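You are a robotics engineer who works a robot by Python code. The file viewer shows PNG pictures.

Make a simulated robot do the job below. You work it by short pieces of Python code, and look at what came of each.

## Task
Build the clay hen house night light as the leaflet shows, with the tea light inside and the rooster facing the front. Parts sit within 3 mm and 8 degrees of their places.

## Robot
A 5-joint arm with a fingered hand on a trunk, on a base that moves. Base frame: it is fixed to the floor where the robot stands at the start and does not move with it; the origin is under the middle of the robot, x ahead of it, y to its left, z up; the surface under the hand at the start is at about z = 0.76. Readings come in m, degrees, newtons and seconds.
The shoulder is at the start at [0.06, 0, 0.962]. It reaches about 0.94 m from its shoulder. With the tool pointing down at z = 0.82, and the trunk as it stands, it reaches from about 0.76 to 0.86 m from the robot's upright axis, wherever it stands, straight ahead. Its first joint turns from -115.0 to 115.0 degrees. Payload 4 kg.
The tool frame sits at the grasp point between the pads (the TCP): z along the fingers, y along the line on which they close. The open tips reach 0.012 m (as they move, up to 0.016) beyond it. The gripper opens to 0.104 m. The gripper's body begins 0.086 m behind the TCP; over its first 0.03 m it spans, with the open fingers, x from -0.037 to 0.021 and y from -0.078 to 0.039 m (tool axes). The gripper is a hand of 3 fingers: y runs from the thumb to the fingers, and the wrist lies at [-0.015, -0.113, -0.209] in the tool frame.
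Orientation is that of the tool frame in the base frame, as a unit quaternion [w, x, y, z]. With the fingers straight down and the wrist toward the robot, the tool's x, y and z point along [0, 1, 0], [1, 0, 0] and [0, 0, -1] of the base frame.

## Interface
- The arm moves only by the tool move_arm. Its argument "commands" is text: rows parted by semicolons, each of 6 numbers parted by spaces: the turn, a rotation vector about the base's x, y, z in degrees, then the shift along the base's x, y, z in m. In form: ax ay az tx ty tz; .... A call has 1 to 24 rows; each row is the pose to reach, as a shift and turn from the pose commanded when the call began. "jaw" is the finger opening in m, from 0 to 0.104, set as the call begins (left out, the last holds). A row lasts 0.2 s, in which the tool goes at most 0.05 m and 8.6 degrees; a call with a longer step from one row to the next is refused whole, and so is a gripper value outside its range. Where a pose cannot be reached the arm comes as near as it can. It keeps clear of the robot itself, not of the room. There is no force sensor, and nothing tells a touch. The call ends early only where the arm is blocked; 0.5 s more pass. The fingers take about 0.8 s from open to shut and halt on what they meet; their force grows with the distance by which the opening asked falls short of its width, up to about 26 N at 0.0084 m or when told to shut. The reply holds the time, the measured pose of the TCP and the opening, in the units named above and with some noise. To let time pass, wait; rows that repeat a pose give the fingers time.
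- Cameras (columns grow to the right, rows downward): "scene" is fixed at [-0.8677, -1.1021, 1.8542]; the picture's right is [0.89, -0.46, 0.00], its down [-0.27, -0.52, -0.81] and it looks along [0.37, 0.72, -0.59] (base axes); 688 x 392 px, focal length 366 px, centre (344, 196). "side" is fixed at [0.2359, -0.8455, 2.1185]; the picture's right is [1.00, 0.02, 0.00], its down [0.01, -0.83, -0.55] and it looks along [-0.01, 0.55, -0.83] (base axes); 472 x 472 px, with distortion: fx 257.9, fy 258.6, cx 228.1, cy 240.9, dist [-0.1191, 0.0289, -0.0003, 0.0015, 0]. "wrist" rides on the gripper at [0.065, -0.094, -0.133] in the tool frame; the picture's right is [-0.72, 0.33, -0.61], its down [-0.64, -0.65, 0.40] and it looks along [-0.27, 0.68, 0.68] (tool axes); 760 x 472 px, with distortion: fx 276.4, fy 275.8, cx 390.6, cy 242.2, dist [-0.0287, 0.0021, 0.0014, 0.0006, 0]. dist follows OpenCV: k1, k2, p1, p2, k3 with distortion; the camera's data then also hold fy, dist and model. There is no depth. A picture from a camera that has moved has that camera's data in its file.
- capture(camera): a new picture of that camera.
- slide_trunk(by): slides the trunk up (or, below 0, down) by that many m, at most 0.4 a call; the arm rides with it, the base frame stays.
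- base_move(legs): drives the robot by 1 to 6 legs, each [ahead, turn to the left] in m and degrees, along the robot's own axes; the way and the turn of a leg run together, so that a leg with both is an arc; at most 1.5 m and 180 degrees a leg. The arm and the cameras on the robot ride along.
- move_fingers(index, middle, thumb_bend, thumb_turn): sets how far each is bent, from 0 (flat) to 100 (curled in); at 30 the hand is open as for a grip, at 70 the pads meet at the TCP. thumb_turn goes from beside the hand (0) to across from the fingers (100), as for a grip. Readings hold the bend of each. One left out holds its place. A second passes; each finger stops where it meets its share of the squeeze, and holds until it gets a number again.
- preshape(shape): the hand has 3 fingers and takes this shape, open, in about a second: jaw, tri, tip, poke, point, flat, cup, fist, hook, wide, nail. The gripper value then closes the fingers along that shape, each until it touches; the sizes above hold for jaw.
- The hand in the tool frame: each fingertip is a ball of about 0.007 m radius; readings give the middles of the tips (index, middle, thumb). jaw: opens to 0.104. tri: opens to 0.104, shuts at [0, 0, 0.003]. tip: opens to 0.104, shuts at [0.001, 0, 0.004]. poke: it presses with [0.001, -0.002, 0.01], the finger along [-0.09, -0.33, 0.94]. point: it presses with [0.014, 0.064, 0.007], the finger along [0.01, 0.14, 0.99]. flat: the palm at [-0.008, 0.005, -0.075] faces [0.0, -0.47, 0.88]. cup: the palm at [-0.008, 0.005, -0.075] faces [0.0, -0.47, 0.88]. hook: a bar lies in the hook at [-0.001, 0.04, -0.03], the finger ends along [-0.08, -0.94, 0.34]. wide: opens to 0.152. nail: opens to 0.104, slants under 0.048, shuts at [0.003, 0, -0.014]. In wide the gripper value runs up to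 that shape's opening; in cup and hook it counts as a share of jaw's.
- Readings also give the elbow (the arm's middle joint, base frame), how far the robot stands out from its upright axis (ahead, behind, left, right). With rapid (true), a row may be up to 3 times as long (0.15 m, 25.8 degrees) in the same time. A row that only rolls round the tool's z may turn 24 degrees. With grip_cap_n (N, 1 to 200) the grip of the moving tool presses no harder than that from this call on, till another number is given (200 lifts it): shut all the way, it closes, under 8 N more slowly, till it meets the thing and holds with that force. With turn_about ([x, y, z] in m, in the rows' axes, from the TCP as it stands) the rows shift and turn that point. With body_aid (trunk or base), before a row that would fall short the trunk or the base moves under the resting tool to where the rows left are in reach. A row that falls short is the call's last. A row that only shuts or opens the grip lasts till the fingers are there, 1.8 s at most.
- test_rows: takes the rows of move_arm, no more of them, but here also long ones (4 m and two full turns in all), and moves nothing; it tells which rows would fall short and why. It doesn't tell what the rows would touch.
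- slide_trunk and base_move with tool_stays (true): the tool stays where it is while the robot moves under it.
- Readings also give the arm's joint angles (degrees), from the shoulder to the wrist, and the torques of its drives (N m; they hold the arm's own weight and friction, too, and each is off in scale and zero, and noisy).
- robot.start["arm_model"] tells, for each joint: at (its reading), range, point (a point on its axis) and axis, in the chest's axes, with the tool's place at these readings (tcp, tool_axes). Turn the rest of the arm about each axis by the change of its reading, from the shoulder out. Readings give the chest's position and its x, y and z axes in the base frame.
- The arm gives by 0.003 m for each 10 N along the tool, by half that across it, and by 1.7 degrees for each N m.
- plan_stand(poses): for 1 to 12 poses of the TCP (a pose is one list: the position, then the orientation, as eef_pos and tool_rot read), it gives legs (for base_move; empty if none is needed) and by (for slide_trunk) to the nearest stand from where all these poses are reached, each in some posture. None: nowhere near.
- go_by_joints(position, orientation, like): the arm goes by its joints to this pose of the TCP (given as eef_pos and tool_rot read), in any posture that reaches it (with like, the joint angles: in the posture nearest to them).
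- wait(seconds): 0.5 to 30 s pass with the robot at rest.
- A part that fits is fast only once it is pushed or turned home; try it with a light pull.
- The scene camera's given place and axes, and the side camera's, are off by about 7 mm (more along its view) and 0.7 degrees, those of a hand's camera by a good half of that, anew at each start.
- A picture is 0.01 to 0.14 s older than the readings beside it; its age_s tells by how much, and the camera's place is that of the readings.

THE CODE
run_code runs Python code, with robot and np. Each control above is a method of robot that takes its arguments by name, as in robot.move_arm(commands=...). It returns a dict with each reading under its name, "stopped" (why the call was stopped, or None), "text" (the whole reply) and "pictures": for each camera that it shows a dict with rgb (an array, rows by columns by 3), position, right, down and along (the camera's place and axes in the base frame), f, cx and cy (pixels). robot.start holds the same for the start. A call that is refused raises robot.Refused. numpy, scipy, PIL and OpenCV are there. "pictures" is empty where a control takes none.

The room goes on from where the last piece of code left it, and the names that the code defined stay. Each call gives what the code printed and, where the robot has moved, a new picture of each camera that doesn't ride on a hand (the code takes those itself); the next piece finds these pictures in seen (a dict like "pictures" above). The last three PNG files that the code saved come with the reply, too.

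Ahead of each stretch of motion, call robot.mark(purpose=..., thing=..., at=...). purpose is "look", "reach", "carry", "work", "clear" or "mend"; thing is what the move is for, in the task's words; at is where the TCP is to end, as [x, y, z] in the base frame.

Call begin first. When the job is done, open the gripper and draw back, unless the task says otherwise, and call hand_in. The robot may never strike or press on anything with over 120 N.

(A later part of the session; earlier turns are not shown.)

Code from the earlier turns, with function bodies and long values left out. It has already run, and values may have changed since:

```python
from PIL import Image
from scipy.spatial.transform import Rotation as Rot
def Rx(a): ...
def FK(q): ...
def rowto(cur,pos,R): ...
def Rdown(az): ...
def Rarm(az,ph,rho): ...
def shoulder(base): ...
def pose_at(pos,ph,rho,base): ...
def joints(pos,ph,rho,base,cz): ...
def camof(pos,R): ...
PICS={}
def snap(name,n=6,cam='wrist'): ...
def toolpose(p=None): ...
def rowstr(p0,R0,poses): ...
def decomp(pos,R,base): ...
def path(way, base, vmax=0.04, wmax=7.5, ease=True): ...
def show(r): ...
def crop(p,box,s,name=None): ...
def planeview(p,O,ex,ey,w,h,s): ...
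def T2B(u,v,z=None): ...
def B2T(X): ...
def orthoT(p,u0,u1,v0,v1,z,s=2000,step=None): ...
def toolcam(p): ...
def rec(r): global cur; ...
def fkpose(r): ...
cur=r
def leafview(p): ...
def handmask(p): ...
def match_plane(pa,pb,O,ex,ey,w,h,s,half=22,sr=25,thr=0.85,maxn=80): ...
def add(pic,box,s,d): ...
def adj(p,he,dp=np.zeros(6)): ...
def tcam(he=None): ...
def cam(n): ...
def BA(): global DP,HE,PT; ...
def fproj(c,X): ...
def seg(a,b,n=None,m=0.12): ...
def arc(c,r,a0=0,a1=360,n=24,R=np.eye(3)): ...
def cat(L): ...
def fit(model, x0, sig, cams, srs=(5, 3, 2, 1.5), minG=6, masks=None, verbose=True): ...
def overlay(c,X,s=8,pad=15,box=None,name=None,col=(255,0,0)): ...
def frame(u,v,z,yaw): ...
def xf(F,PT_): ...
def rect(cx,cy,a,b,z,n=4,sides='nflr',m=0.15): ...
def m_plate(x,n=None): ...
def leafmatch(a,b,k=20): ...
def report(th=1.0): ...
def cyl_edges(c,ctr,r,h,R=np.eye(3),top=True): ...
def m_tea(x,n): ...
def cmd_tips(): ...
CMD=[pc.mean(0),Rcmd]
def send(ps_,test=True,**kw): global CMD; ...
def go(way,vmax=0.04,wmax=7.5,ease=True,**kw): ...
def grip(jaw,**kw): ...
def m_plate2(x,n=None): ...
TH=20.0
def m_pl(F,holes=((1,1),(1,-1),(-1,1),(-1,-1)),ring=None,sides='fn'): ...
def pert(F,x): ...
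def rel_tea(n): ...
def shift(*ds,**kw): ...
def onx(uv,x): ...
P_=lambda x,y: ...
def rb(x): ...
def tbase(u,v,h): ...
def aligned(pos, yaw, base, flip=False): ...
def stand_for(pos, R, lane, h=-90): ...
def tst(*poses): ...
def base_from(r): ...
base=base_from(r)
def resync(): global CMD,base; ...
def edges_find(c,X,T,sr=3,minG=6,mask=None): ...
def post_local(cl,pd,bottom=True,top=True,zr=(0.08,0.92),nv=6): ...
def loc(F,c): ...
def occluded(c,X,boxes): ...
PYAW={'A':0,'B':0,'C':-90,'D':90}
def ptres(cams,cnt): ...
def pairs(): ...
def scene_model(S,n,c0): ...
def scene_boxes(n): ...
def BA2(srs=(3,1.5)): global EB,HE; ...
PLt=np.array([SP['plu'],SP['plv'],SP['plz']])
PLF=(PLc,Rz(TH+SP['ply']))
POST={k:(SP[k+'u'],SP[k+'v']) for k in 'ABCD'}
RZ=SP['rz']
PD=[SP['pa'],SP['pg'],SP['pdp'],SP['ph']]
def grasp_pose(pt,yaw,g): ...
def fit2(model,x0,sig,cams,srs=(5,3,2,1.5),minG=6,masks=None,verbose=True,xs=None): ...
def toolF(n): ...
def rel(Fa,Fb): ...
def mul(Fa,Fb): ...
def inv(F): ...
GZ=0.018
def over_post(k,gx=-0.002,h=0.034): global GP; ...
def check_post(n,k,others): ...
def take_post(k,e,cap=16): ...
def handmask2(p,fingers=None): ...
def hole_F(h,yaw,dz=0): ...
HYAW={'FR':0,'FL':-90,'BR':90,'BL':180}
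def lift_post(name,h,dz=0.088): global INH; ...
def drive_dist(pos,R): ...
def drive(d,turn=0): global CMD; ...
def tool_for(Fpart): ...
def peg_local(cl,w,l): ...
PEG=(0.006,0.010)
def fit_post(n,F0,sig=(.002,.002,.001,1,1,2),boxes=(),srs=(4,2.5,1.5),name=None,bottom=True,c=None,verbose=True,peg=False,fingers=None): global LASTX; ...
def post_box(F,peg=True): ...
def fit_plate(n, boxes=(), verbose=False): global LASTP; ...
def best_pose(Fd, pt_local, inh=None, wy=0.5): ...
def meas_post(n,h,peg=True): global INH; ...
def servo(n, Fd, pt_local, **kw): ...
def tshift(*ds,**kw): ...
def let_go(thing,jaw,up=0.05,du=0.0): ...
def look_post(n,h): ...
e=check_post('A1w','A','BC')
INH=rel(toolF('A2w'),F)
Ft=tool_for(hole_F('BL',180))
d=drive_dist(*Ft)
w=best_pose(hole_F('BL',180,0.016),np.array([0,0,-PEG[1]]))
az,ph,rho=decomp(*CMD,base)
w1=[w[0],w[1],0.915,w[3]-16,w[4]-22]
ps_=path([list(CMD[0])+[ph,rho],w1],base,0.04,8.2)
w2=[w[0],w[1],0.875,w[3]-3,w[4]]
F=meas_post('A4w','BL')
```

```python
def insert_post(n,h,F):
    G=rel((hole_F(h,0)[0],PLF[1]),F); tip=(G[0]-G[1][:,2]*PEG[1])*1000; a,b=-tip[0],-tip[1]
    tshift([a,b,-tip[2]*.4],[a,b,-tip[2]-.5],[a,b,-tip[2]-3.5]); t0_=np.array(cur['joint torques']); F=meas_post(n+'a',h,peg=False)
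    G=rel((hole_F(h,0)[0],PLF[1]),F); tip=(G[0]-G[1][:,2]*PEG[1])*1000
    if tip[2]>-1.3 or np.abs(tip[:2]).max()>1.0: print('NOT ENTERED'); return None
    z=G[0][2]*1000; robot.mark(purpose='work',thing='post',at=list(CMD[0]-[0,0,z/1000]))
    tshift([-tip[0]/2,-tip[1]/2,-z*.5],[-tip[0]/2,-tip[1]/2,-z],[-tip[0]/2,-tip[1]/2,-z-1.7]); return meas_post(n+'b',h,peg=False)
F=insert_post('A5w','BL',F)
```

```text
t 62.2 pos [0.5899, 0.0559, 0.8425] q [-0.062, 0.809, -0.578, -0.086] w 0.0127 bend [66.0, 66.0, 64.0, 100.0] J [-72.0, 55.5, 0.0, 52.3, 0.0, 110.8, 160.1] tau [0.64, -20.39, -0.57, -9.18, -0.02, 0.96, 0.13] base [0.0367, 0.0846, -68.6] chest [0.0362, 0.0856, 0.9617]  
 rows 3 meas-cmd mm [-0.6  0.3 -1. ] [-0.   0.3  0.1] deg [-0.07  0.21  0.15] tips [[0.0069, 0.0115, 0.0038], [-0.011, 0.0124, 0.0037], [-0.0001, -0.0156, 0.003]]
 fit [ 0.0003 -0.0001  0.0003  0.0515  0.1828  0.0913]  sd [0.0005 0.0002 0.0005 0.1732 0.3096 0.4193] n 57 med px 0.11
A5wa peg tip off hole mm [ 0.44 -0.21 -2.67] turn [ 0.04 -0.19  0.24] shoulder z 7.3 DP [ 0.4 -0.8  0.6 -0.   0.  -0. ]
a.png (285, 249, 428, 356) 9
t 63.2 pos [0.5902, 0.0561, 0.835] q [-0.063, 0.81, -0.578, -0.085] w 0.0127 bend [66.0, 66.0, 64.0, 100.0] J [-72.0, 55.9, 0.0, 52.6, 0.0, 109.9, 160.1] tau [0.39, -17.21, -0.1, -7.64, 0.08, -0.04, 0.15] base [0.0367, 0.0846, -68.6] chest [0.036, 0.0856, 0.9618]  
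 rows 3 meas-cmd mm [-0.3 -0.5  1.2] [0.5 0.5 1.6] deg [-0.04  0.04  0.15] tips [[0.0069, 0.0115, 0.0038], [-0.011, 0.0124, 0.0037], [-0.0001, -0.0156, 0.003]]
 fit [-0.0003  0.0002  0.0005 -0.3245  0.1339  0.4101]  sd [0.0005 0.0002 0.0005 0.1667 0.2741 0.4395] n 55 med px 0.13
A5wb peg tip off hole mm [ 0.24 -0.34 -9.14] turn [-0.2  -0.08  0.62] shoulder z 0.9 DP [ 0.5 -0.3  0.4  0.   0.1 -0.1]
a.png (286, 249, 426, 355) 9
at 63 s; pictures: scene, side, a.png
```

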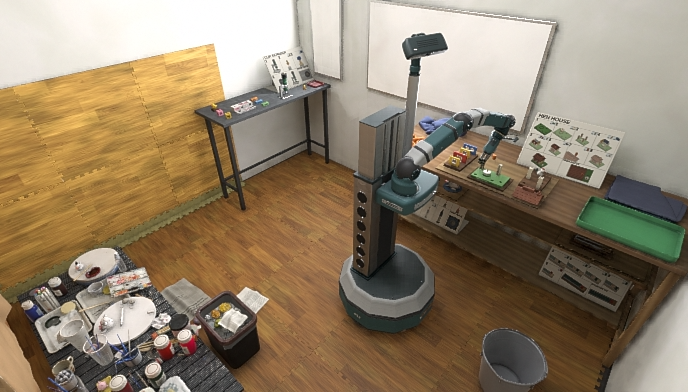

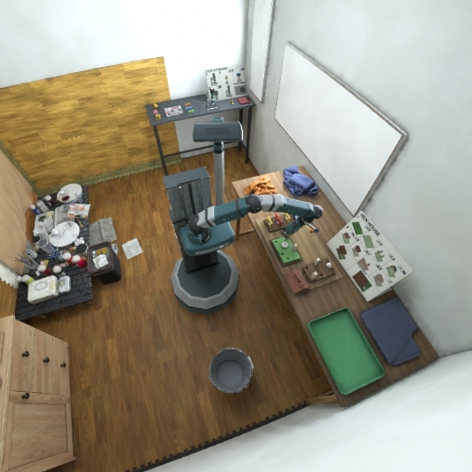

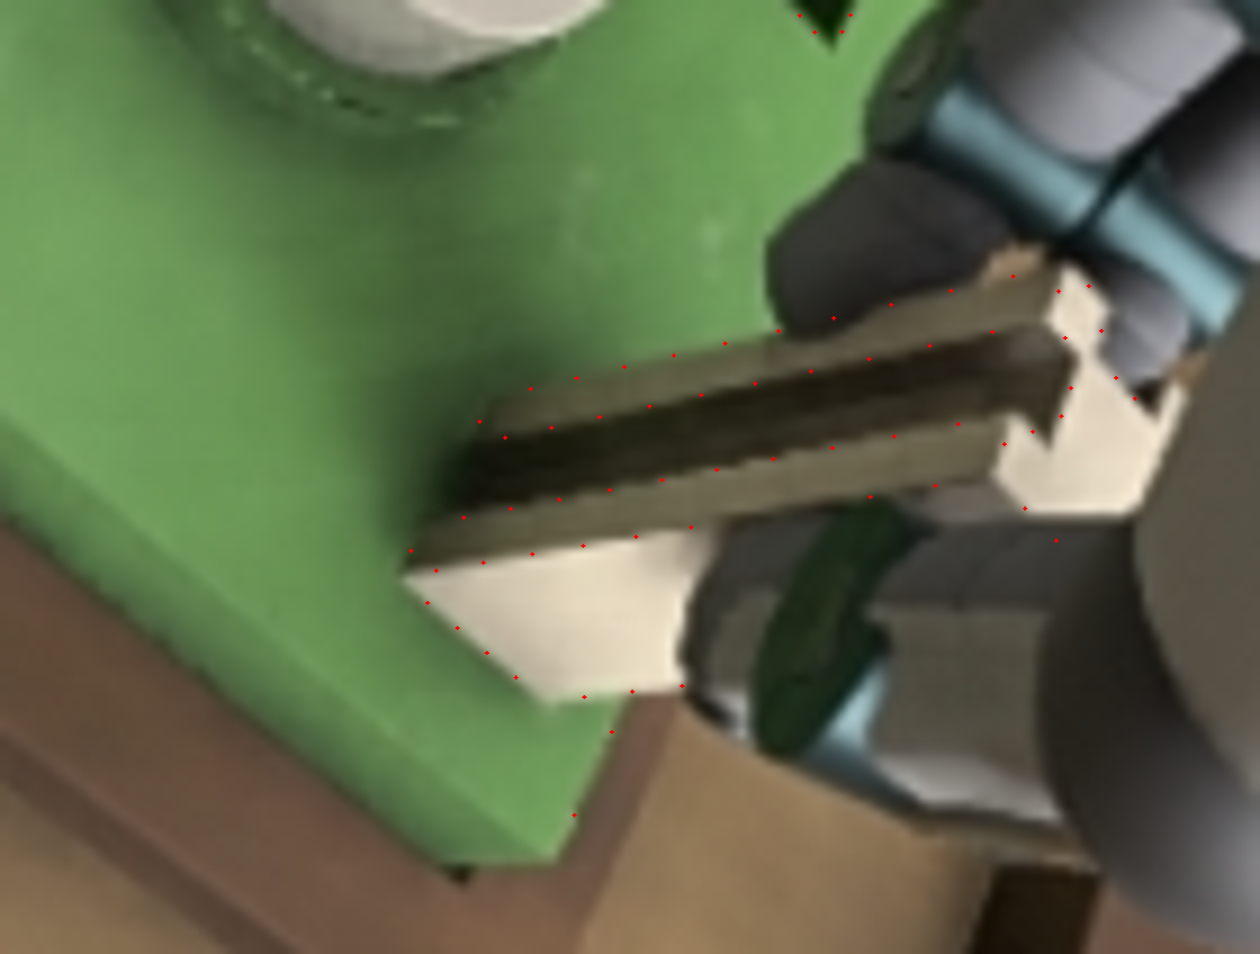

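```python
az,ph,rho=decomp(*CMD,base); p0=CMD[0].copy()
robot.mark(purpose='clear',thing='post',at=list(p0+[0,0,0.06]))
grip(0.04)
go([list(p0+[0,0,0.03])+[ph-1,rho],list(p0+[0,0,0.062])+[ph-14,rho-15]],vmax=0.02)
look_post('A6w','BL')
def pre_drive(pt,v_base,g,h):
    # arm pose now that, after driving to v_base, stands h over the grasp
    global base
    b0=base.copy(); hd=np.array([np.cos(np.radians(base[2])),np.sin(np.radians(base[2]))]); d=(v_base-B2T(base[:2])[1])/B2T(hd)[1]
    base=np.r_[b0[:2]+hd*d,b0[2]]
    try: pos,ph,rho,R=grasp_pose(pt,TH,g)
    finally: base=b0
    return d,list(pos-np.r_[hd*d,0]+[0,0,h])+[ph,rho]
robot.mark(purpose='reach',thing='post',at=list(T2B(*POST['B'],0.831)))
d,w=pre_drive(T2B(*POST['B'],RZ+PD[3]-GZ),-0.15,np.array([-0.0018,0,0.0033]),0.06); print(d,w,B2T(w[:3]))
az,ph,rho=decomp(*CMD,base); w1=(np.array(w)+np.r_[CMD[0],ph,rho])/2; w1[2]=0.905
go([w1,w],wmax=8.3,ease=False)
drive(d)
w=over_post('B',-0.0018); go([w],vmax=0.02)
e=check_post('B1w','B','C')
```

```text
t 64.3 pos [0.5897, 0.0558, 0.833] q [-0.063, 0.81, -0.578, -0.085] w 0.0393 bend [54.0, 55.0, 55.0, 100.0] J [-72.0, 56.0, 0.0, 52.8, 0.0, 109.7, 160.1] tau [0.43, -19.94, -0.62, -8.46, 0.04, 1.09, 0.21] base [0.0367, 0.0846, -68.6] chest [0.0362, 0.0856, 0.9617]  
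 rows 1 meas-cmd mm [-0.5  0.6  1.1] [ 0.   0.2 -0.4] deg [-0.07  0.24  0.08] tips [[0.006, 0.0267, 0.0037], [-0.0112, 0.0271, 0.0042], [-0.0006, -0.0298, 0.0024]]
t 65.9 pos [0.5887, 0.055, 0.8937] q [-0.183, 0.862, -0.471, -0.038] w 0.0395 bend [54.0, 55.0, 55.0, 100.0] J [-70.8, 39.8, 0.0, 68.3, 0.0, 96.2, 144.8] tau [0.86, -17.32, -0.36, -9.63, -0.02, 0.56, 0.16] base [0.0367, 0.0846, -68.6] chest [0.036, 0.0856, 0.9617]  
 rows 6 meas-cmd mm [-1.3 -1.5 -0.9] [-1.  -0.6 -1.7] deg [-0.01 -0.13  0.26] tips [[0.006, 0.0267, 0.0037], [-0.0112, 0.0271, 0.0042], [-0.0006, -0.0298, 0.0024]]
 fit [ 0.0001  0.      0.0008 -0.2824 -0.0817  0.7256]  sd [0.0003 0.0002 0.0006 0.1919 0.2294 0.354 ] n 71 med px 0.08
a.png (273, 246, 391, 342) 10
BL off mm [ 0.1  -0.2   0.79] turn [-0.29  0.02  0.73]
0.21769501230359584 [np.float64(0.6344075346532866), np.float64(-0.0036304650301166586), np.float64(0.8911142083248129), np.float64(49.22287853286744), np.float64(-29.108850705830346)] [ 0.5949 -0.2204  0.8911]
t 70.9 pos [0.6341, -0.0042, 0.8905] q [0.13, 0.565, 0.809, -0.094] w 0.0395 bend [54.0, 55.0, 55.0, 100.0] J [-66.0, 18.7, 0.0, 107.0, 0.0, 13.7, -29.2] tau [0.25, -12.71, -0.62, -10.44, -0.02, -0.82, 0.22] base [0.0367, 0.0846, -68.6] chest [0.0361, 0.0856, 0.9617]  
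 rows 22 meas-cmd mm [ 2.4 -0.8 -0.6] [-0.3 -0.6 -0.6] deg [-0.19  0.18  0.17] tips [[0.006, 0.0267, 0.0037], [-0.0112, 0.0271, 0.0042], [-0.0006, -0.0298, 0.0024]]
t 72.9 pos [0.7131, -0.2007, 0.8913] q [0.134, 0.565, 0.809, -0.091] w 0.0395 bend [54.0, 55.0, 55.0, 100.0] J [-66.0, 18.6, 0.0, 107.4, 0.0, 13.2, -29.2] tau [0.58, -13.36, -0.63, -10.17, 0.07, -0.88, 0.21] base [0.1141, -0.1125, -68.6] chest [0.1135, -0.115, 0.9621]  
base [ 0.0673 -0.1469] -88.65 cmd [ 0.6006 -0.4329  0.8907] off plane [ 0.01 -0.   -0.  ]
B grasp [ 0.7132 -0.2066  0.8311] 49.1321863813694 -29.435935510837787 [-65.5401  24.4192 109.9936   4.7193 -29.4359]
t 73.8 pos [0.7131, -0.2062, 0.8655] q [0.135, 0.566, 0.808, -0.094] w 0.0395 bend [54.0, 55.0, 55.0, 100.0] J [-65.5, 20.8, 0.0, 108.8, 0.0, 9.5, -29.5] tau [0.27, -13.09, -0.97, -10.25, -0.04, -0.88, 0.21] base [0.1141, -0.1123, -68.6] chest [0.1136, -0.1151, 0.9621]  
 rows 2 meas-cmd mm [ 1.4  0.8 -0.6] [-0.1  0.4  0.4] deg [-0.18 -0.06  0.18] tips [[0.006, 0.0267, 0.0037], [-0.0112, 0.0271, 0.0042], [-0.0006, -0.0298, 0.0024]]
 fit [0.002  0.0003 0.0001 0.1014 0.2324 0.0181]  sd [0.0003 0.0002 0.0004 0.1381 0.1698 0.3071] n 75 med px 0.1
a.png (269, 253, 407, 351) 10
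post seen - expected (u,v,z mm) [ 0.5 -0.7  0.7]
at 74 s; pictures: scene, side, a.png
```

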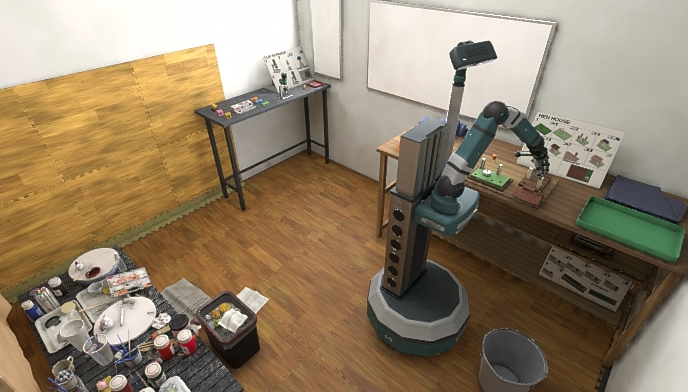

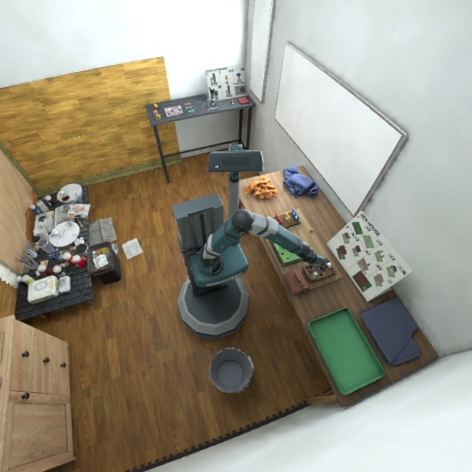

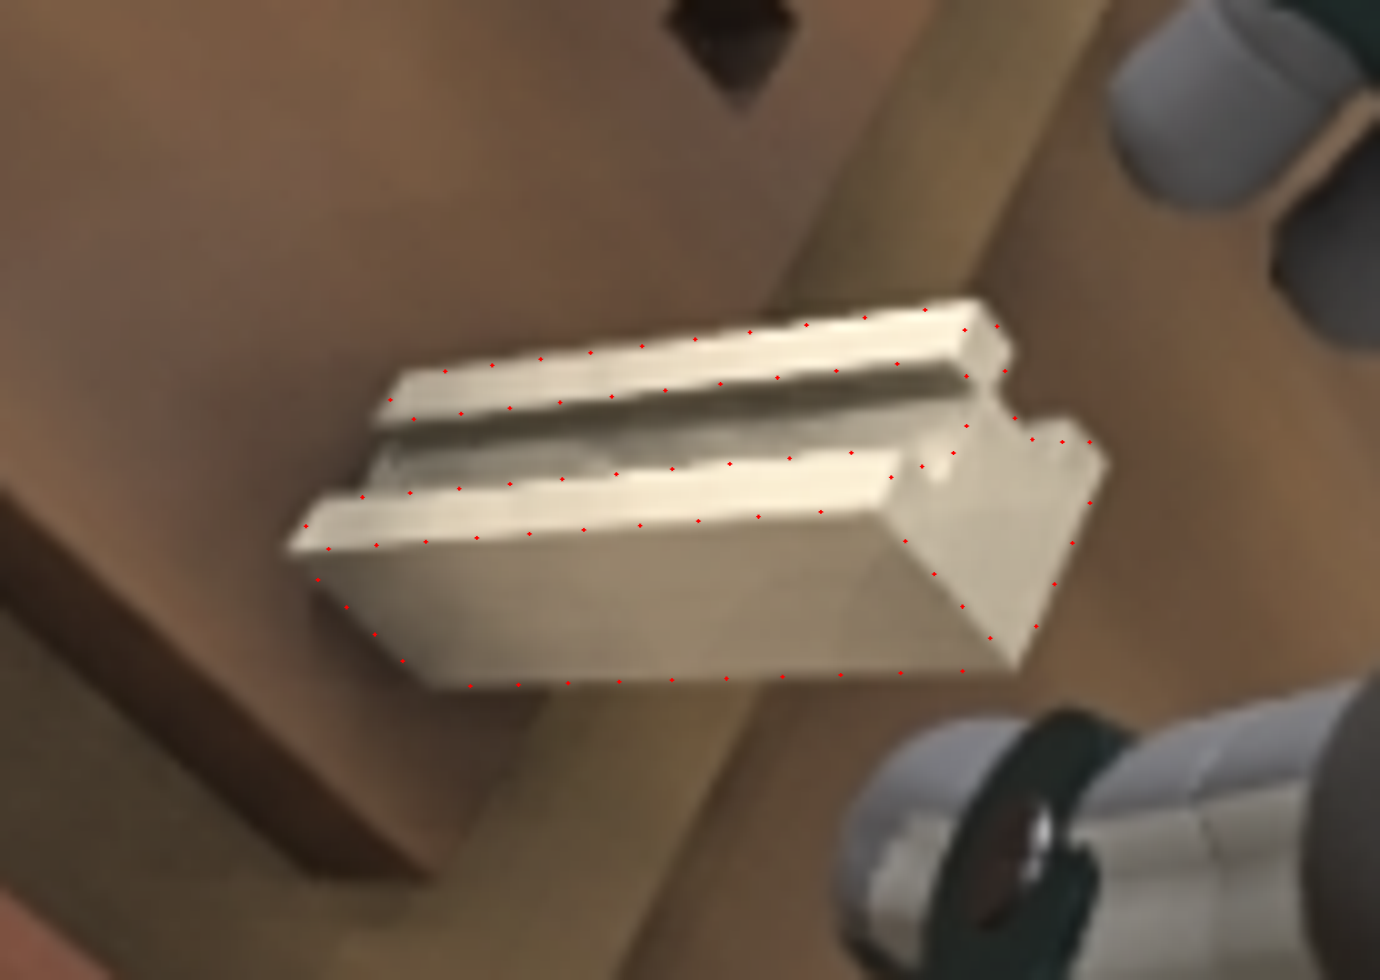

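```python
def lift_post(name,h,dz=0.088):
    global INH
    az,ph,rho=decomp(*CMD,base); p0=CMD[0].copy()
    dr=(B2T(hole_F(h,0)[0])[0]-B2T(p0)[0])/np.cos(np.radians(az-TH)); e=np.array([np.cos(np.radians(az)),np.sin(np.radians(az)),0])
    robot.mark(purpose='carry',thing='post',at=list(hole_F(h,0)[0]+[0,0,0.046]))
    send([(p0+[0,0,z]+e*dr*f,CMD[1]) for z,f in((.005,0),(.013,0),(.028,0),(dz*.65,0),(dz*.93,.08),(dz,.32),(dz,.6),(dz,.86),(dz,1))])
    snap(name,3); F=fit_post(name,mul(toolF(name),INH),name='a.png',peg=True); INH=rel(toolF(name),F)
    print('axis point in tool',INH[0]+INH[1]@[0,0,PD[3]-GZ],'tilt',B2T(F[1][:,2]),'yaw',np.degrees(np.arctan2(F[1][1,0],F[1][0,0]))-TH)
    return F
def post_cycle(k,h,e,dz):
    global INH
    take_post(k,e)
    snap(k+'2w',3); F=fit_post(k+'2w',frame(*POST[k],RZ,PYAW[k]),name='b.png'); INH=rel(toolF(k+'2w'),F)
    print('axis point in tool',INH[0]+INH[1]@[0,0,PD[3]-GZ],'tilt',B2T(F[1][:,2]))
    assert 0.009<cur['width']<0.02 and abs(F[1][2,2])>0.998
    F=lift_post(k+'3w',h,dz); assert 0.009<cur['width']<0.02 and abs(F[1][2,2])>0.997
    Ft=tool_for(hole_F(h,HYAW[h])); drive(drive_dist(*Ft)); print('left',drive_dist(*Ft))
    w=best_pose(hole_F(h,HYAW[h],0.016),np.array([0,0,-PEG[1]]))
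    go([np.array(w)+[0,0,0.02,0,0],w],vmax=0.025); return meas_post(k+'4w',h)
F=post_cycle('B','FR',e,0.078)
```

```text
t 75.1 pos [0.7141, -0.2071, 0.833] q [0.135, 0.566, 0.808, -0.094] w 0.0395 bend [54.0, 55.0, 55.0, 100.0] J [-65.6, 24.3, 0.0, 109.9, 0.0, 4.9, -29.5] tau [1.06, -15.11, -0.45, -9.2, 0.04, -1.06, 0.11] base [0.1141, -0.1123, -68.6] chest [0.1135, -0.1151, 0.9621]  
 rows 4 meas-cmd mm [ 1.1  1.3 -0.1] [ 0.2 -0.   1.2] deg [-0.14 -0.04  0.04] tips [[0.006, 0.0267, 0.0037], [-0.0112, 0.0271, 0.0042], [-0.0006, -0.0298, 0.0024]]
t 76.6 pos [0.7143, -0.2071, 0.8328] q [0.135, 0.566, 0.808, -0.094] w 0.0143 bend [67.0, 66.0, 63.0, 100.0] J [-65.6, 24.4, 0.0, 109.9, 0.0, 4.8, -29.5] tau [0.42, -14.08, -0.18, -8.96, 0.03, -0.82, 0.13] base [0.1141, -0.1123, -68.6] chest [0.1136, -0.115, 0.9621]  
 rows 1 meas-cmd mm [ 1.4  1.4 -0.3] [ 0.4 -0.   1. ] deg [-0.13 -0.05  0.04] tips [[0.007, 0.0113, 0.0039], [-0.0108, 0.012, 0.0034], [-0.0002, -0.0168, 0.003]]
 fit [ 0.0002 -0.0013  0.      1.3758 -1.6098  1.2029]  sd [0.0006 0.0003 0.0005 0.208  0.3525 0.4279] n 55 med px 0.1
b.png (296, 253, 441, 352) 10
axis point in tool [-0.0031 -0.0027  0.0041] tilt [-0.0345 -0.0133  0.9993]
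t 78.9 pos [0.6088, -0.202, 0.9107] q [0.135, 0.565, 0.808, -0.094] w 0.0121 bend [67.0, 67.0, 63.0, 100.0] J [-65.4, 1.4, 0.0, 126.4, 0.0, 11.3, -29.6] tau [0.75, -9.14, -0.65, -10.26, -0.07, -0.91, 0.23] base [0.1141, -0.1123, -68.6] chest [0.1136, -0.1151, 0.9621]  
 rows 9 meas-cmd mm [ 1.2  0.2 -0.1] [ 0.2 -0.7  0.9] deg [-0.13 -0.13  0.16] tips [[0.007, 0.0113, 0.0039], [-0.0108, 0.012, 0.0034], [-0.0013, -0.0167, 0.003]]
 fit [-0.0002  0.0002  0.0007 -3.049   1.9643  0.213 ]  sd [0.0006 0.0003 0.0005 0.1414 0.28   0.3761] n 71 med px 0.1
a.png (291, 251, 441, 355) 10
axis point in tool [-0.003  -0.0026  0.0033] tilt [0.0147 0.0252 0.9996] yaw 1.5462198600181587
t 80.3 pos [0.5522, -0.0517, 0.9104] q [0.134, 0.565, 0.809, -0.094] w 0.0122 bend [67.0, 67.0, 63.0, 100.0] J [-65.4, 1.4, 0.0, 126.2, 0.0, 11.5, -29.7] tau [-0.24, -8.49, -0.78, -10.12, 0.06, -0.84, 0.18] base [0.0549, 0.0353, -68.5] chest [0.0547, 0.0342, 0.9619]  
base [0.0631 0.0134] -88.54 cmd [ 0.4996 -0.2371  0.9108] off plane [-0.03  0.   -0.01]
left 0.0009194961568408293
 rest of turn [-0.02  0.01 -0.07] joints [-66.   9. 129.   1. -27.]
t 81.6 pos [0.5561, -0.0475, 0.8514] q [0.129, 0.577, 0.802, -0.083] w 0.0122 bend [67.0, 67.0, 63.0, 100.0] J [-65.6, 8.6, 0.0, 129.4, 0.0, 0.6, -27.4] tau [0.54, -10.51, -0.63, -8.45, 0.01, -0.99, 0.18] base [0.0549, 0.035, -68.5] chest [0.0547, 0.0345, 0.9619]  
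 rows 4 meas-cmd mm [2.9 1.  0.1] [0.3 1.  0. ] deg [-0.18 -0.15  0.21] tips [[0.007, 0.0113, 0.0039], [-0.0108, 0.012, 0.0034], [0.0004, -0.0166, 0.0039]]
 fit [ 0.0003  0.0001 -0.0005  0.1533  0.2337 -0.235 ]  sd [0.0005 0.0003 0.0004 0.1403 0.2758 0.3623] n 74 med px 0.1
B4w peg tip off hole mm [1.27 0.29 4.7 ] turn [-0.03  0.15 -0.09] shoulder z 14.7 DP [-2.  -0.3 -1.  -0.   0.  -0. ]
a.png (276, 251, 425, 355) 9
at 82 s; pictures: scene, side, b.png, a.png
```

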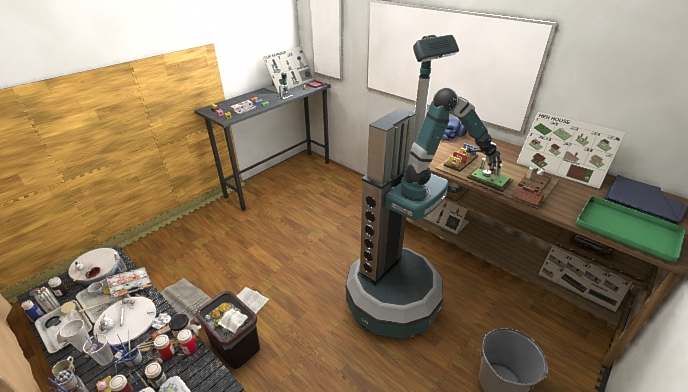

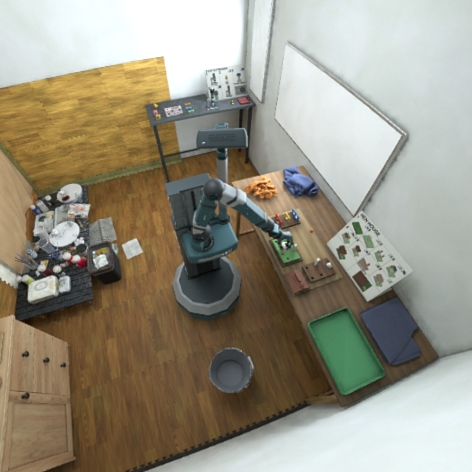

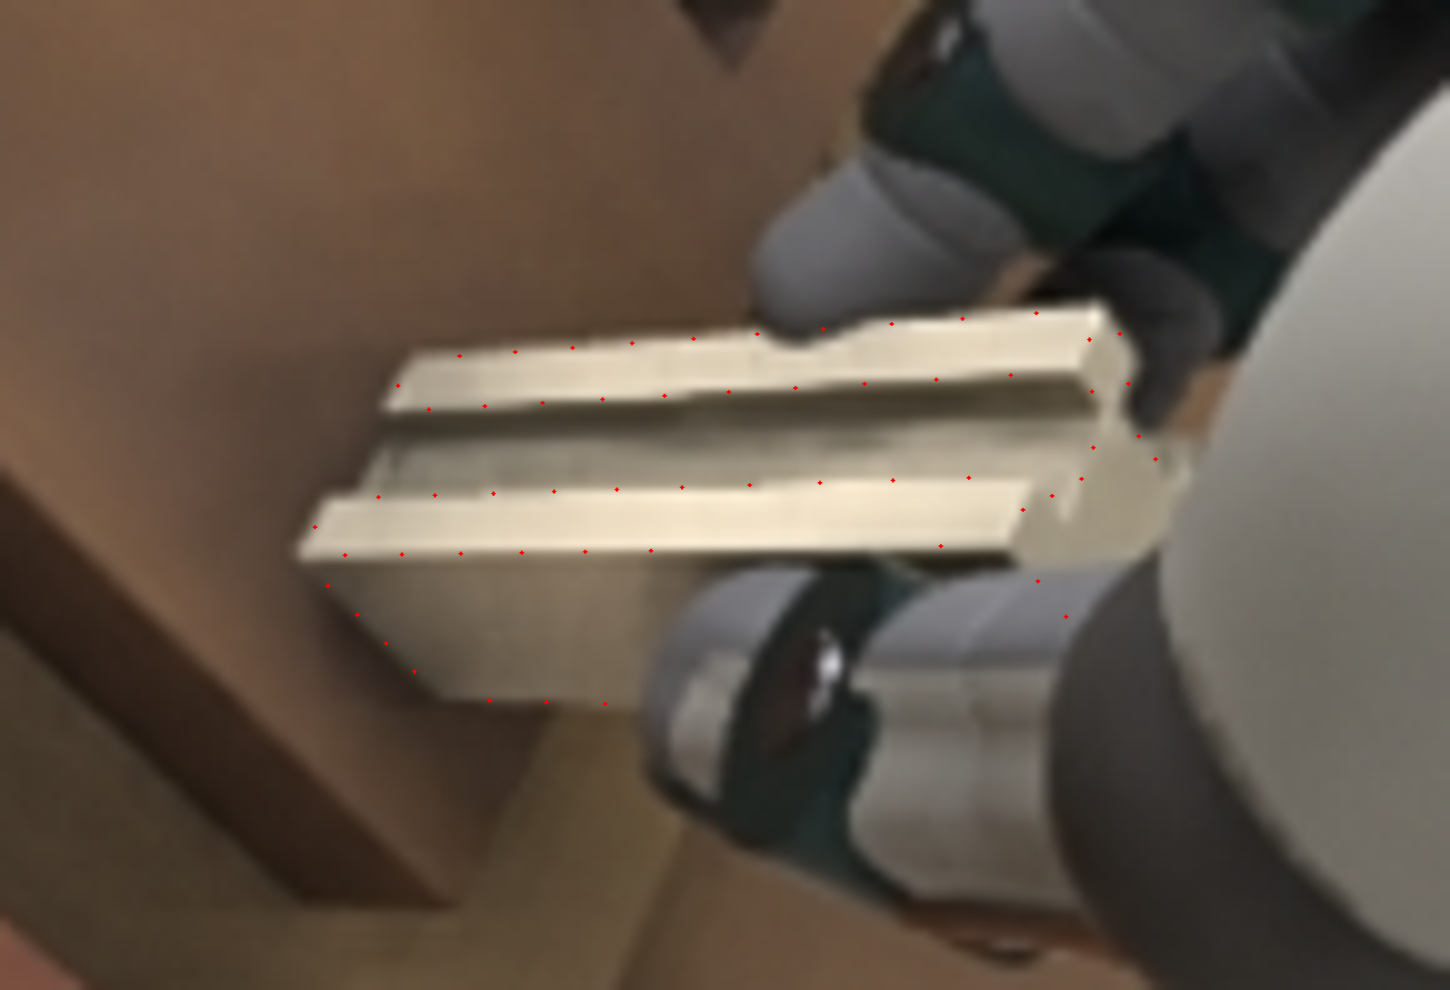

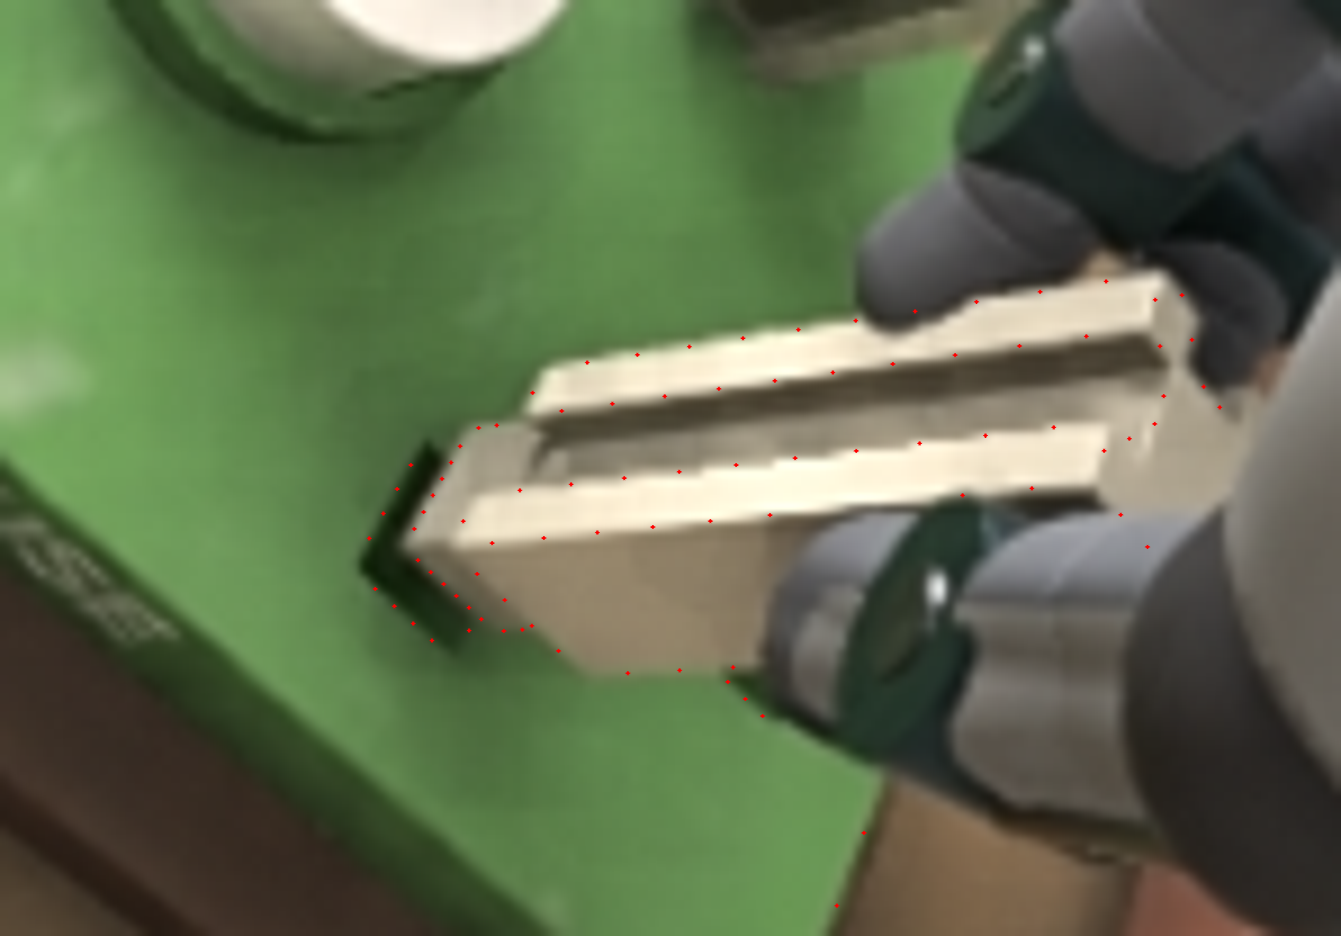

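```python
F=insert_post('B5w','FR',F)
```

```text
t 82.7 pos [0.5564, -0.0483, 0.8474] q [0.13, 0.579, 0.801, -0.082] w 0.0107 bend [69.0, 66.0, 63.0, 100.0] J [-65.6, 9.1, 0.0, 129.8, 0.0, -0.4, -27.3] tau [-0.58, -5.71, -0.48, -4.31, 0.02, 0.49, 0.24] base [0.0549, 0.0351, -68.5] chest [0.054, 0.0349, 0.9621]  
 rows 3 meas-cmd mm [2.4 1.4 3.5] [1.7 0.9 4.2] deg [-0.05 -0.26  0.15] tips [[0.0067, 0.0093, 0.0039], [-0.0107, 0.0118, 0.0043], [-0.0026, -0.0168, 0.0027]]
 fit [-0.0009 -0.0008  0.0012  1.1192  1.4106  6.1479]  sd [0.0005 0.0003 0.0004 0.2068 0.3214 0.3953] n 55 med px 0.1
B5wa peg tip off hole mm [-1.66  1.42  2.11] turn [1.51 0.91 5.97] shoulder z 12.1 DP [-1.6 -0.2  0.  -0.1 -0.   0.1]
a.png (281, 253, 425, 356) 9
NOT ENTERED
at 83 s; pictures: scene, side, a.png
```

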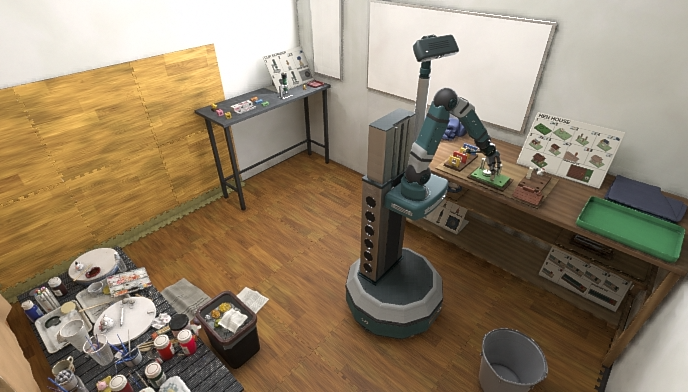

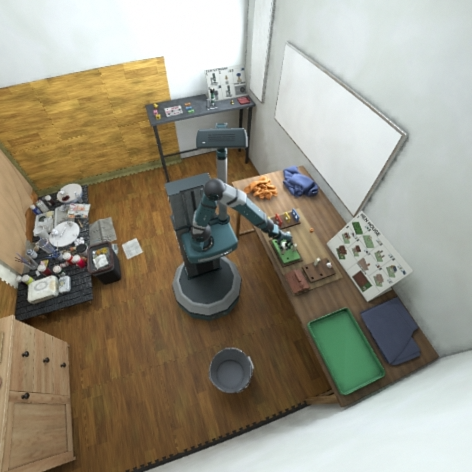

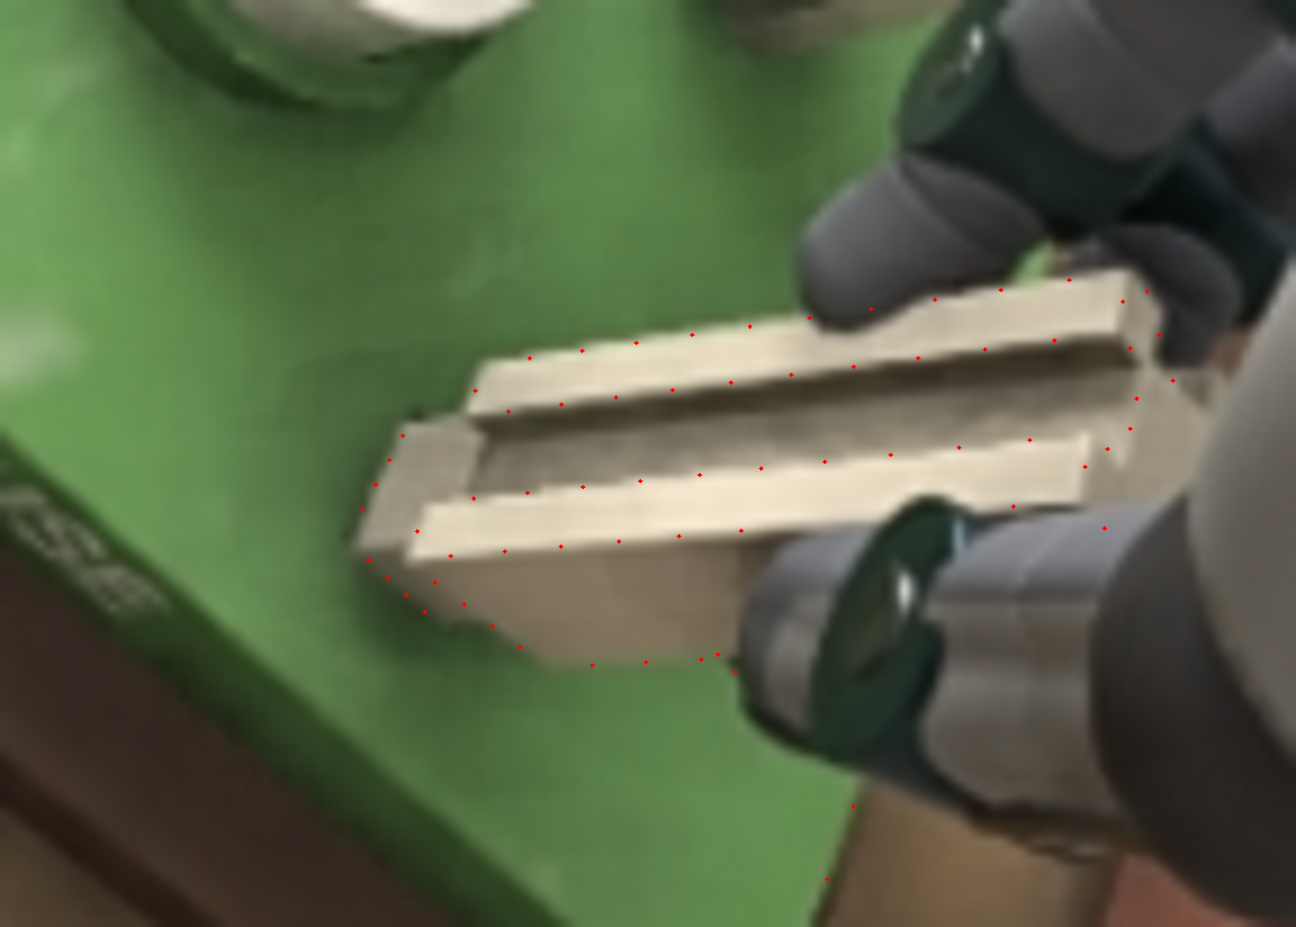

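```python
n='B5wa'; c=cam(n); F0=mul(toolF(n),INH)
G=rel((hole_F('FR',0)[0],PLF[1]),F0); tipw=F0[0]-F0[1][:,2]*PEG[1]
for dz in (0,1,2.1):
    d=(tipw-c['position']); d=d/-d[2]*dz/1000
    F1=fit_post(n,(F0[0]+d,F0[1]),sig=(.001,.001,.00005,1,1,2),peg=True,srs=(2,1.5),name='a.png' if dz==2.1 else None)
    G=rel((hole_F('FR',0)[0],PLF[1]),F1); I=rel(toolF(n),F1)
    print(dz,(G[0]-G[1][:,2]*PEG[1])*1000,Rot.from_matrix(G[1]).as_rotvec(degrees=True),'in tool',I[0]+I[1]@[0,0,PD[3]-GZ])
a=crop(PICS['B4w'],(305,275,355,335),14); b=crop(PICS[n],(305,275,355,335),14)
im=Image.new('RGB',(1400,840)); im.paste(a,(0,0)); im.paste(b,(700,0)); im.save('b.png')
fit_plate(n,[post_box(F0)],True); overlay(cam(n),LASTP,name='c.png')
```

```text
fit [-0.      0.0001 -0.      0.1902  0.2042  0.6158]  sd [0.0001 0.0001 0.     0.1166 0.1532 0.389 ] n 70 med px 0.11
0 [-1.7709  1.7035  2.1158] [1.7598 1.0334 6.5891] in tool [-0.0037 -0.0032  0.0028]
 fit [ 0.0003 -0.0001  0.      0.4244  0.7257  0.764 ]  sd [0.0001 0.0001 0.     0.116  0.1657 0.3989] n 70 med px 0.12
1 [-1.2877  1.1199  1.1434] [2.1784 1.4241 6.7352] in tool [-0.0043 -0.0024  0.004 ]
 fit [ 0.0007 -0.0002  0.      0.6912  1.293   0.9718]  sd [0.0002 0.0001 0.     0.1297 0.2013 0.421 ] n 70 med px 0.15
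a.png (290, 253, 440, 355) 10
2.1 [-0.7483  0.4877  0.0778] [2.6444 1.845  6.9407] in tool [-0.0049 -0.0014  0.0054]
 fit [-1.6558 -0.2254  0.123  -0.0746  0.009   0.0418]  sd [0.2548 0.1485 0.2312 0.0933 0.0992 0.1062] n 29 med px 0.08
c.png (206, 125, 390, 382) 4
at 83 s; pictures: a.png, b.png, c.png
```

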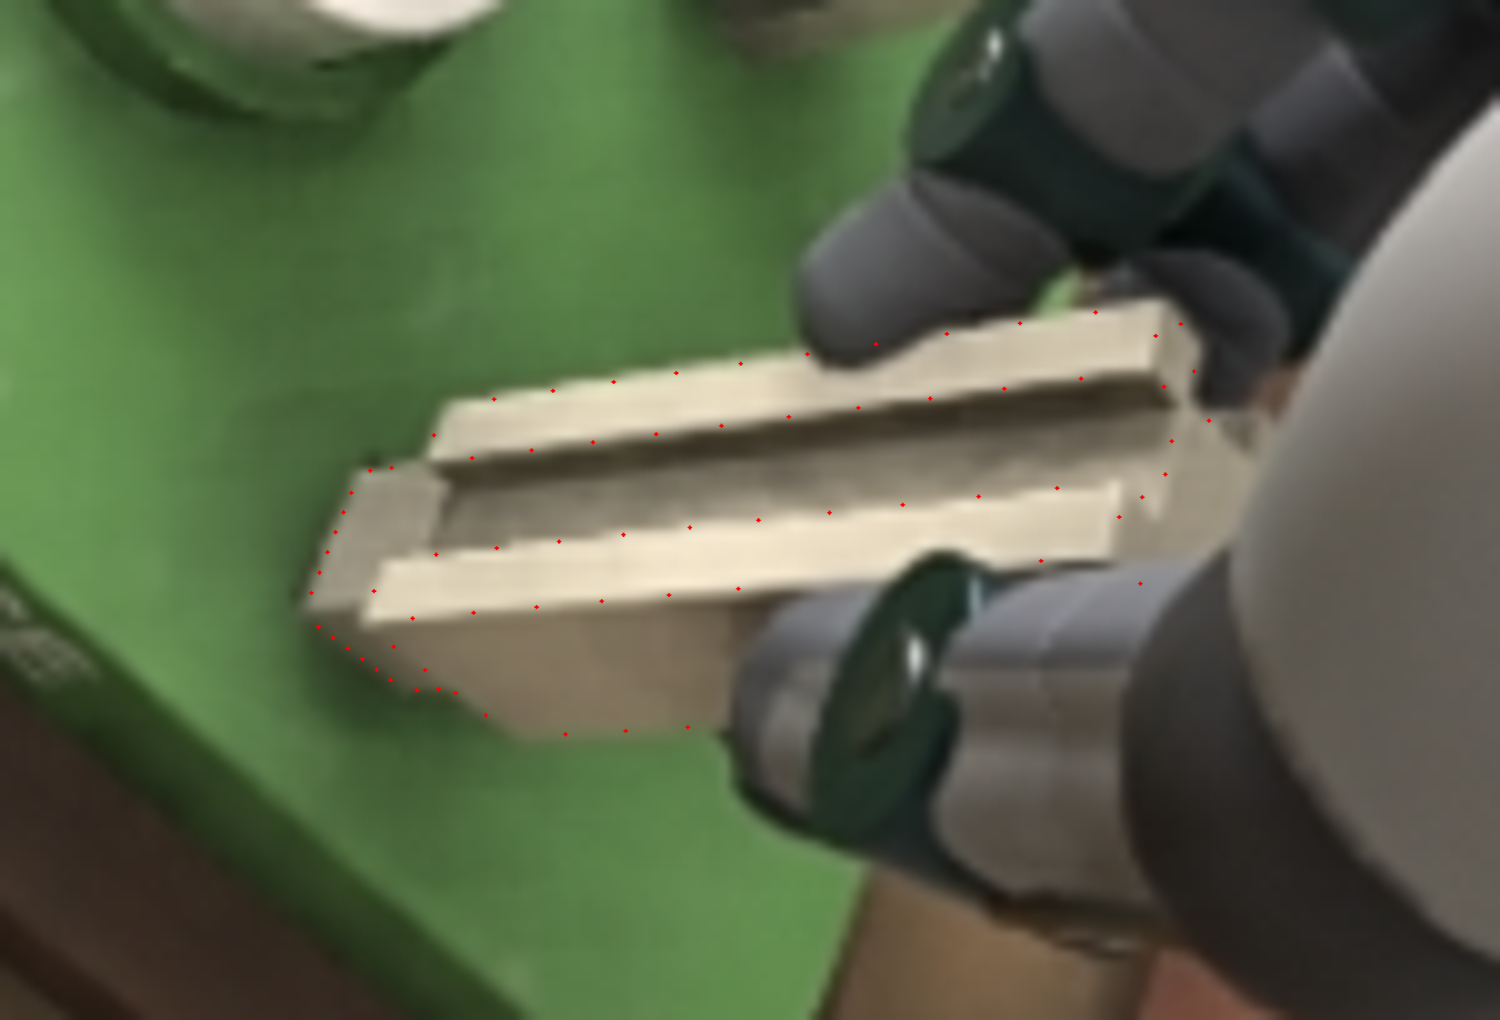

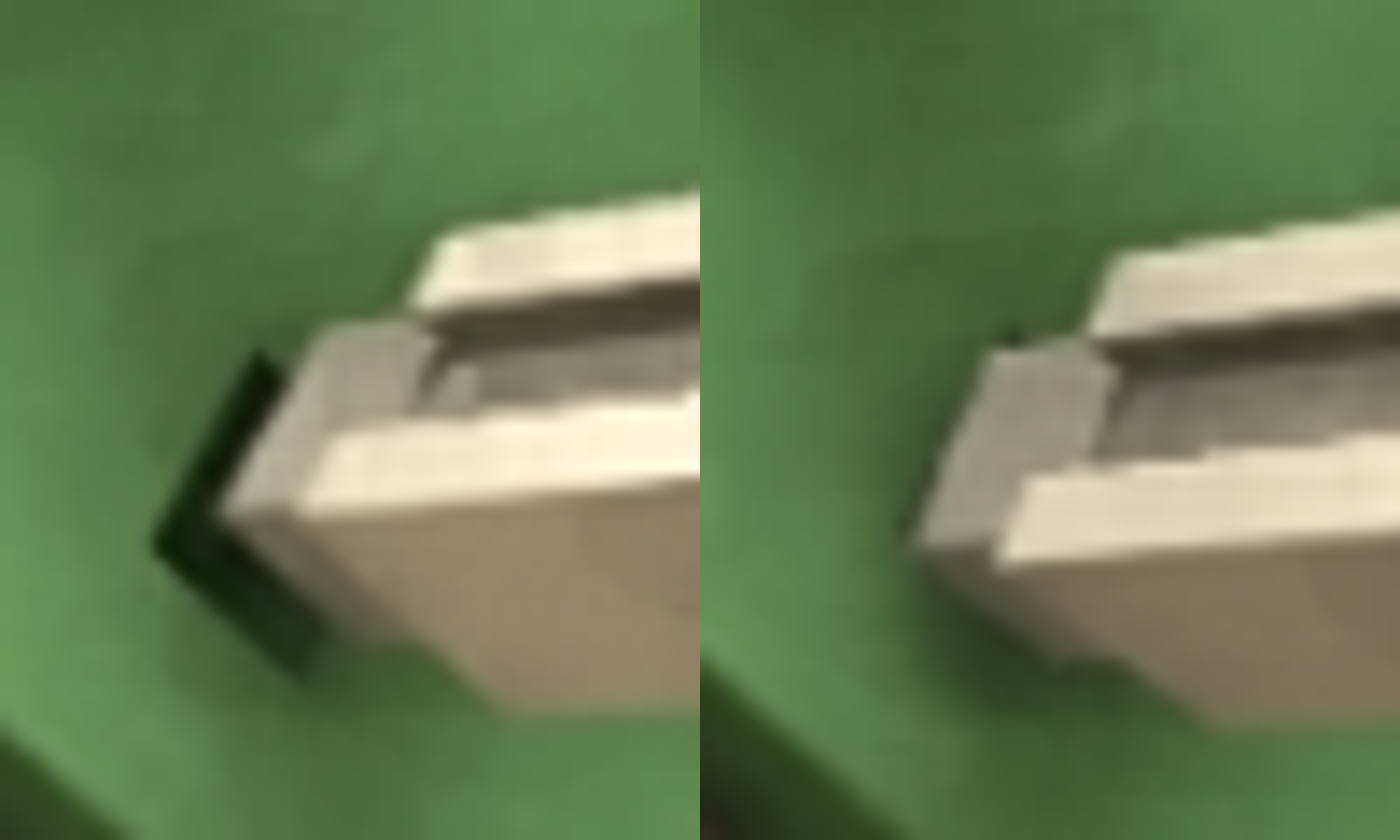

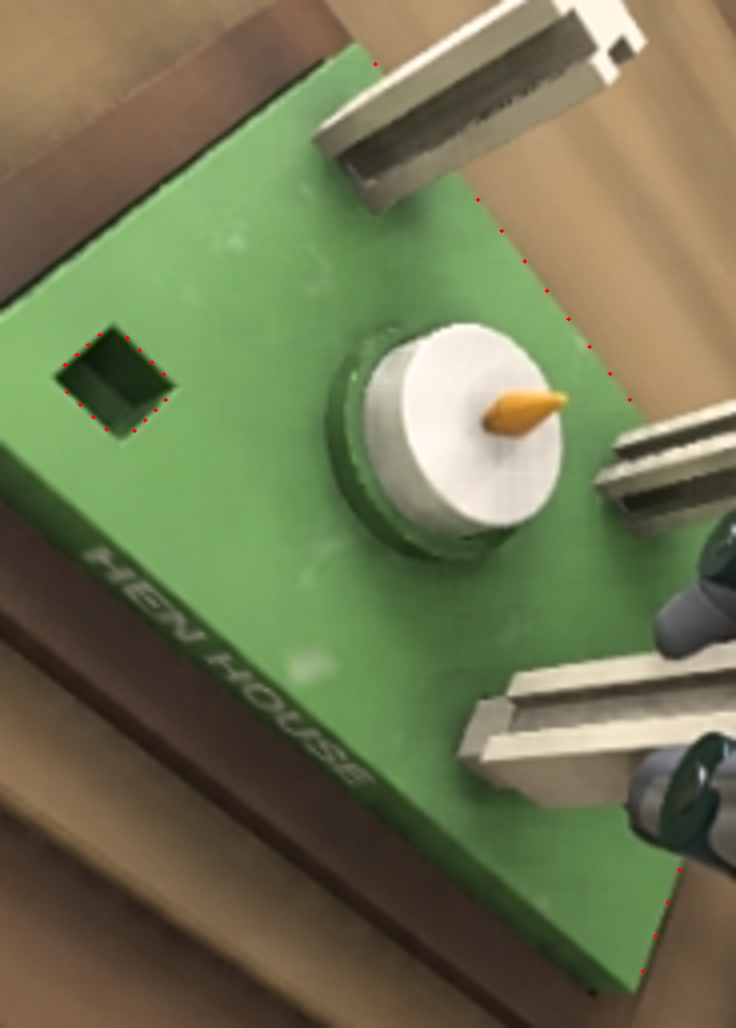

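```python
robot.mark(purpose='mend',thing='post',at=list(CMD[0]+[0,0,0.007]))
tshift([0,0,4],[0,0,7.5]); F=meas_post('B6w','FR')
def peg_local2(cl,w,l):
    L=[peg_local(cl,w,l)]
    for sx in(1,-1):
        for sy in(1,-1):
            if (cl[0]*sx>0.011) or (cl[1]*sy>0.011): L.append(seg((sx*w,sy*w,-l),(sx*w,sy*w,-l*.5),4,.2))
    return cat(L)
Fs={}
for n,h,F0 in (('B6w',0,F),('B4w',0,hole_F('FR',0,0.0147)),('A4w',0,hole_F('BL',180,0.015)),('D5w',0,hole_F('BR',90,0.0125))):
    F1=fit_post(n,F0,sig=(.002,.002,.002,1,1,2),verbose=False); cl=loc(F1,cam(n))
    print(n,'shoulder',round((F1[0][2]-PLt[2])*1000,1),end=''); fit2(lambda x,n:xf(F1,peg_local2(cl,*x)),[0.006,0.011],[.001,.003],{n:cam(n)},(2,1.5,1))
crop(PICS['B6w'],(305,275,355,335),16,'b.png')
```

```text
t 83.3 pos [0.5545, -0.0498, 0.8497] q [0.129, 0.579, 0.801, -0.083] w 0.0115 bend [69.0, 67.0, 63.0, 100.0] J [-65.5, 8.6, 0.0, 129.5, 0.0, 0.7, -27.4] tau [0.48, -10.12, -0.46, -9.39, 0.02, -0.97, 0.27] base [0.0549, 0.0351, -68.5] chest [0.0544, 0.0348, 0.9618]  
 rows 2 meas-cmd mm [ 1.5  1.  -0.3] [-0.2 -0.6 -1. ] deg [-0.2   0.08  0.2 ] tips [[0.0061, 0.0101, 0.0037], [-0.0111, 0.0106, 0.0028], [0.0007, -0.0165, 0.0031]]
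 fit [-0.0002  0.0012 -0.0015  1.4167 -2.2826 -4.6164]  sd [0.0005 0.0003 0.0004 0.1491 0.2695 0.39  ] n 72 med px 0.1
B6w peg tip off hole mm [0.18 2.6  3.44] turn [ 2.04 -1.45  1.39] shoulder z 13.4 DP [-1.  -0.4 -0.9 -0.   0.   0. ]
a.png (274, 253, 425, 353) 9
B6w shoulder 13.9 fit [0.0059 0.0105]  sd [0.0001 0.0002] n 28 med px 0.16
B4w shoulder 14.8 fit [0.0059 0.0103]  sd [0.0001 0.0002] n 28 med px 0.21
A4w shoulder 15.3 fit [0.0061 0.0102]  sd [0.     0.0002] n 28 med px 0.07
D5w shoulder 12.5 fit [0.0059 0.0105]  sd [0.0001 0.0003] n 28 med px 0.24
at 83 s; pictures: scene, side, a.png, b.png
```

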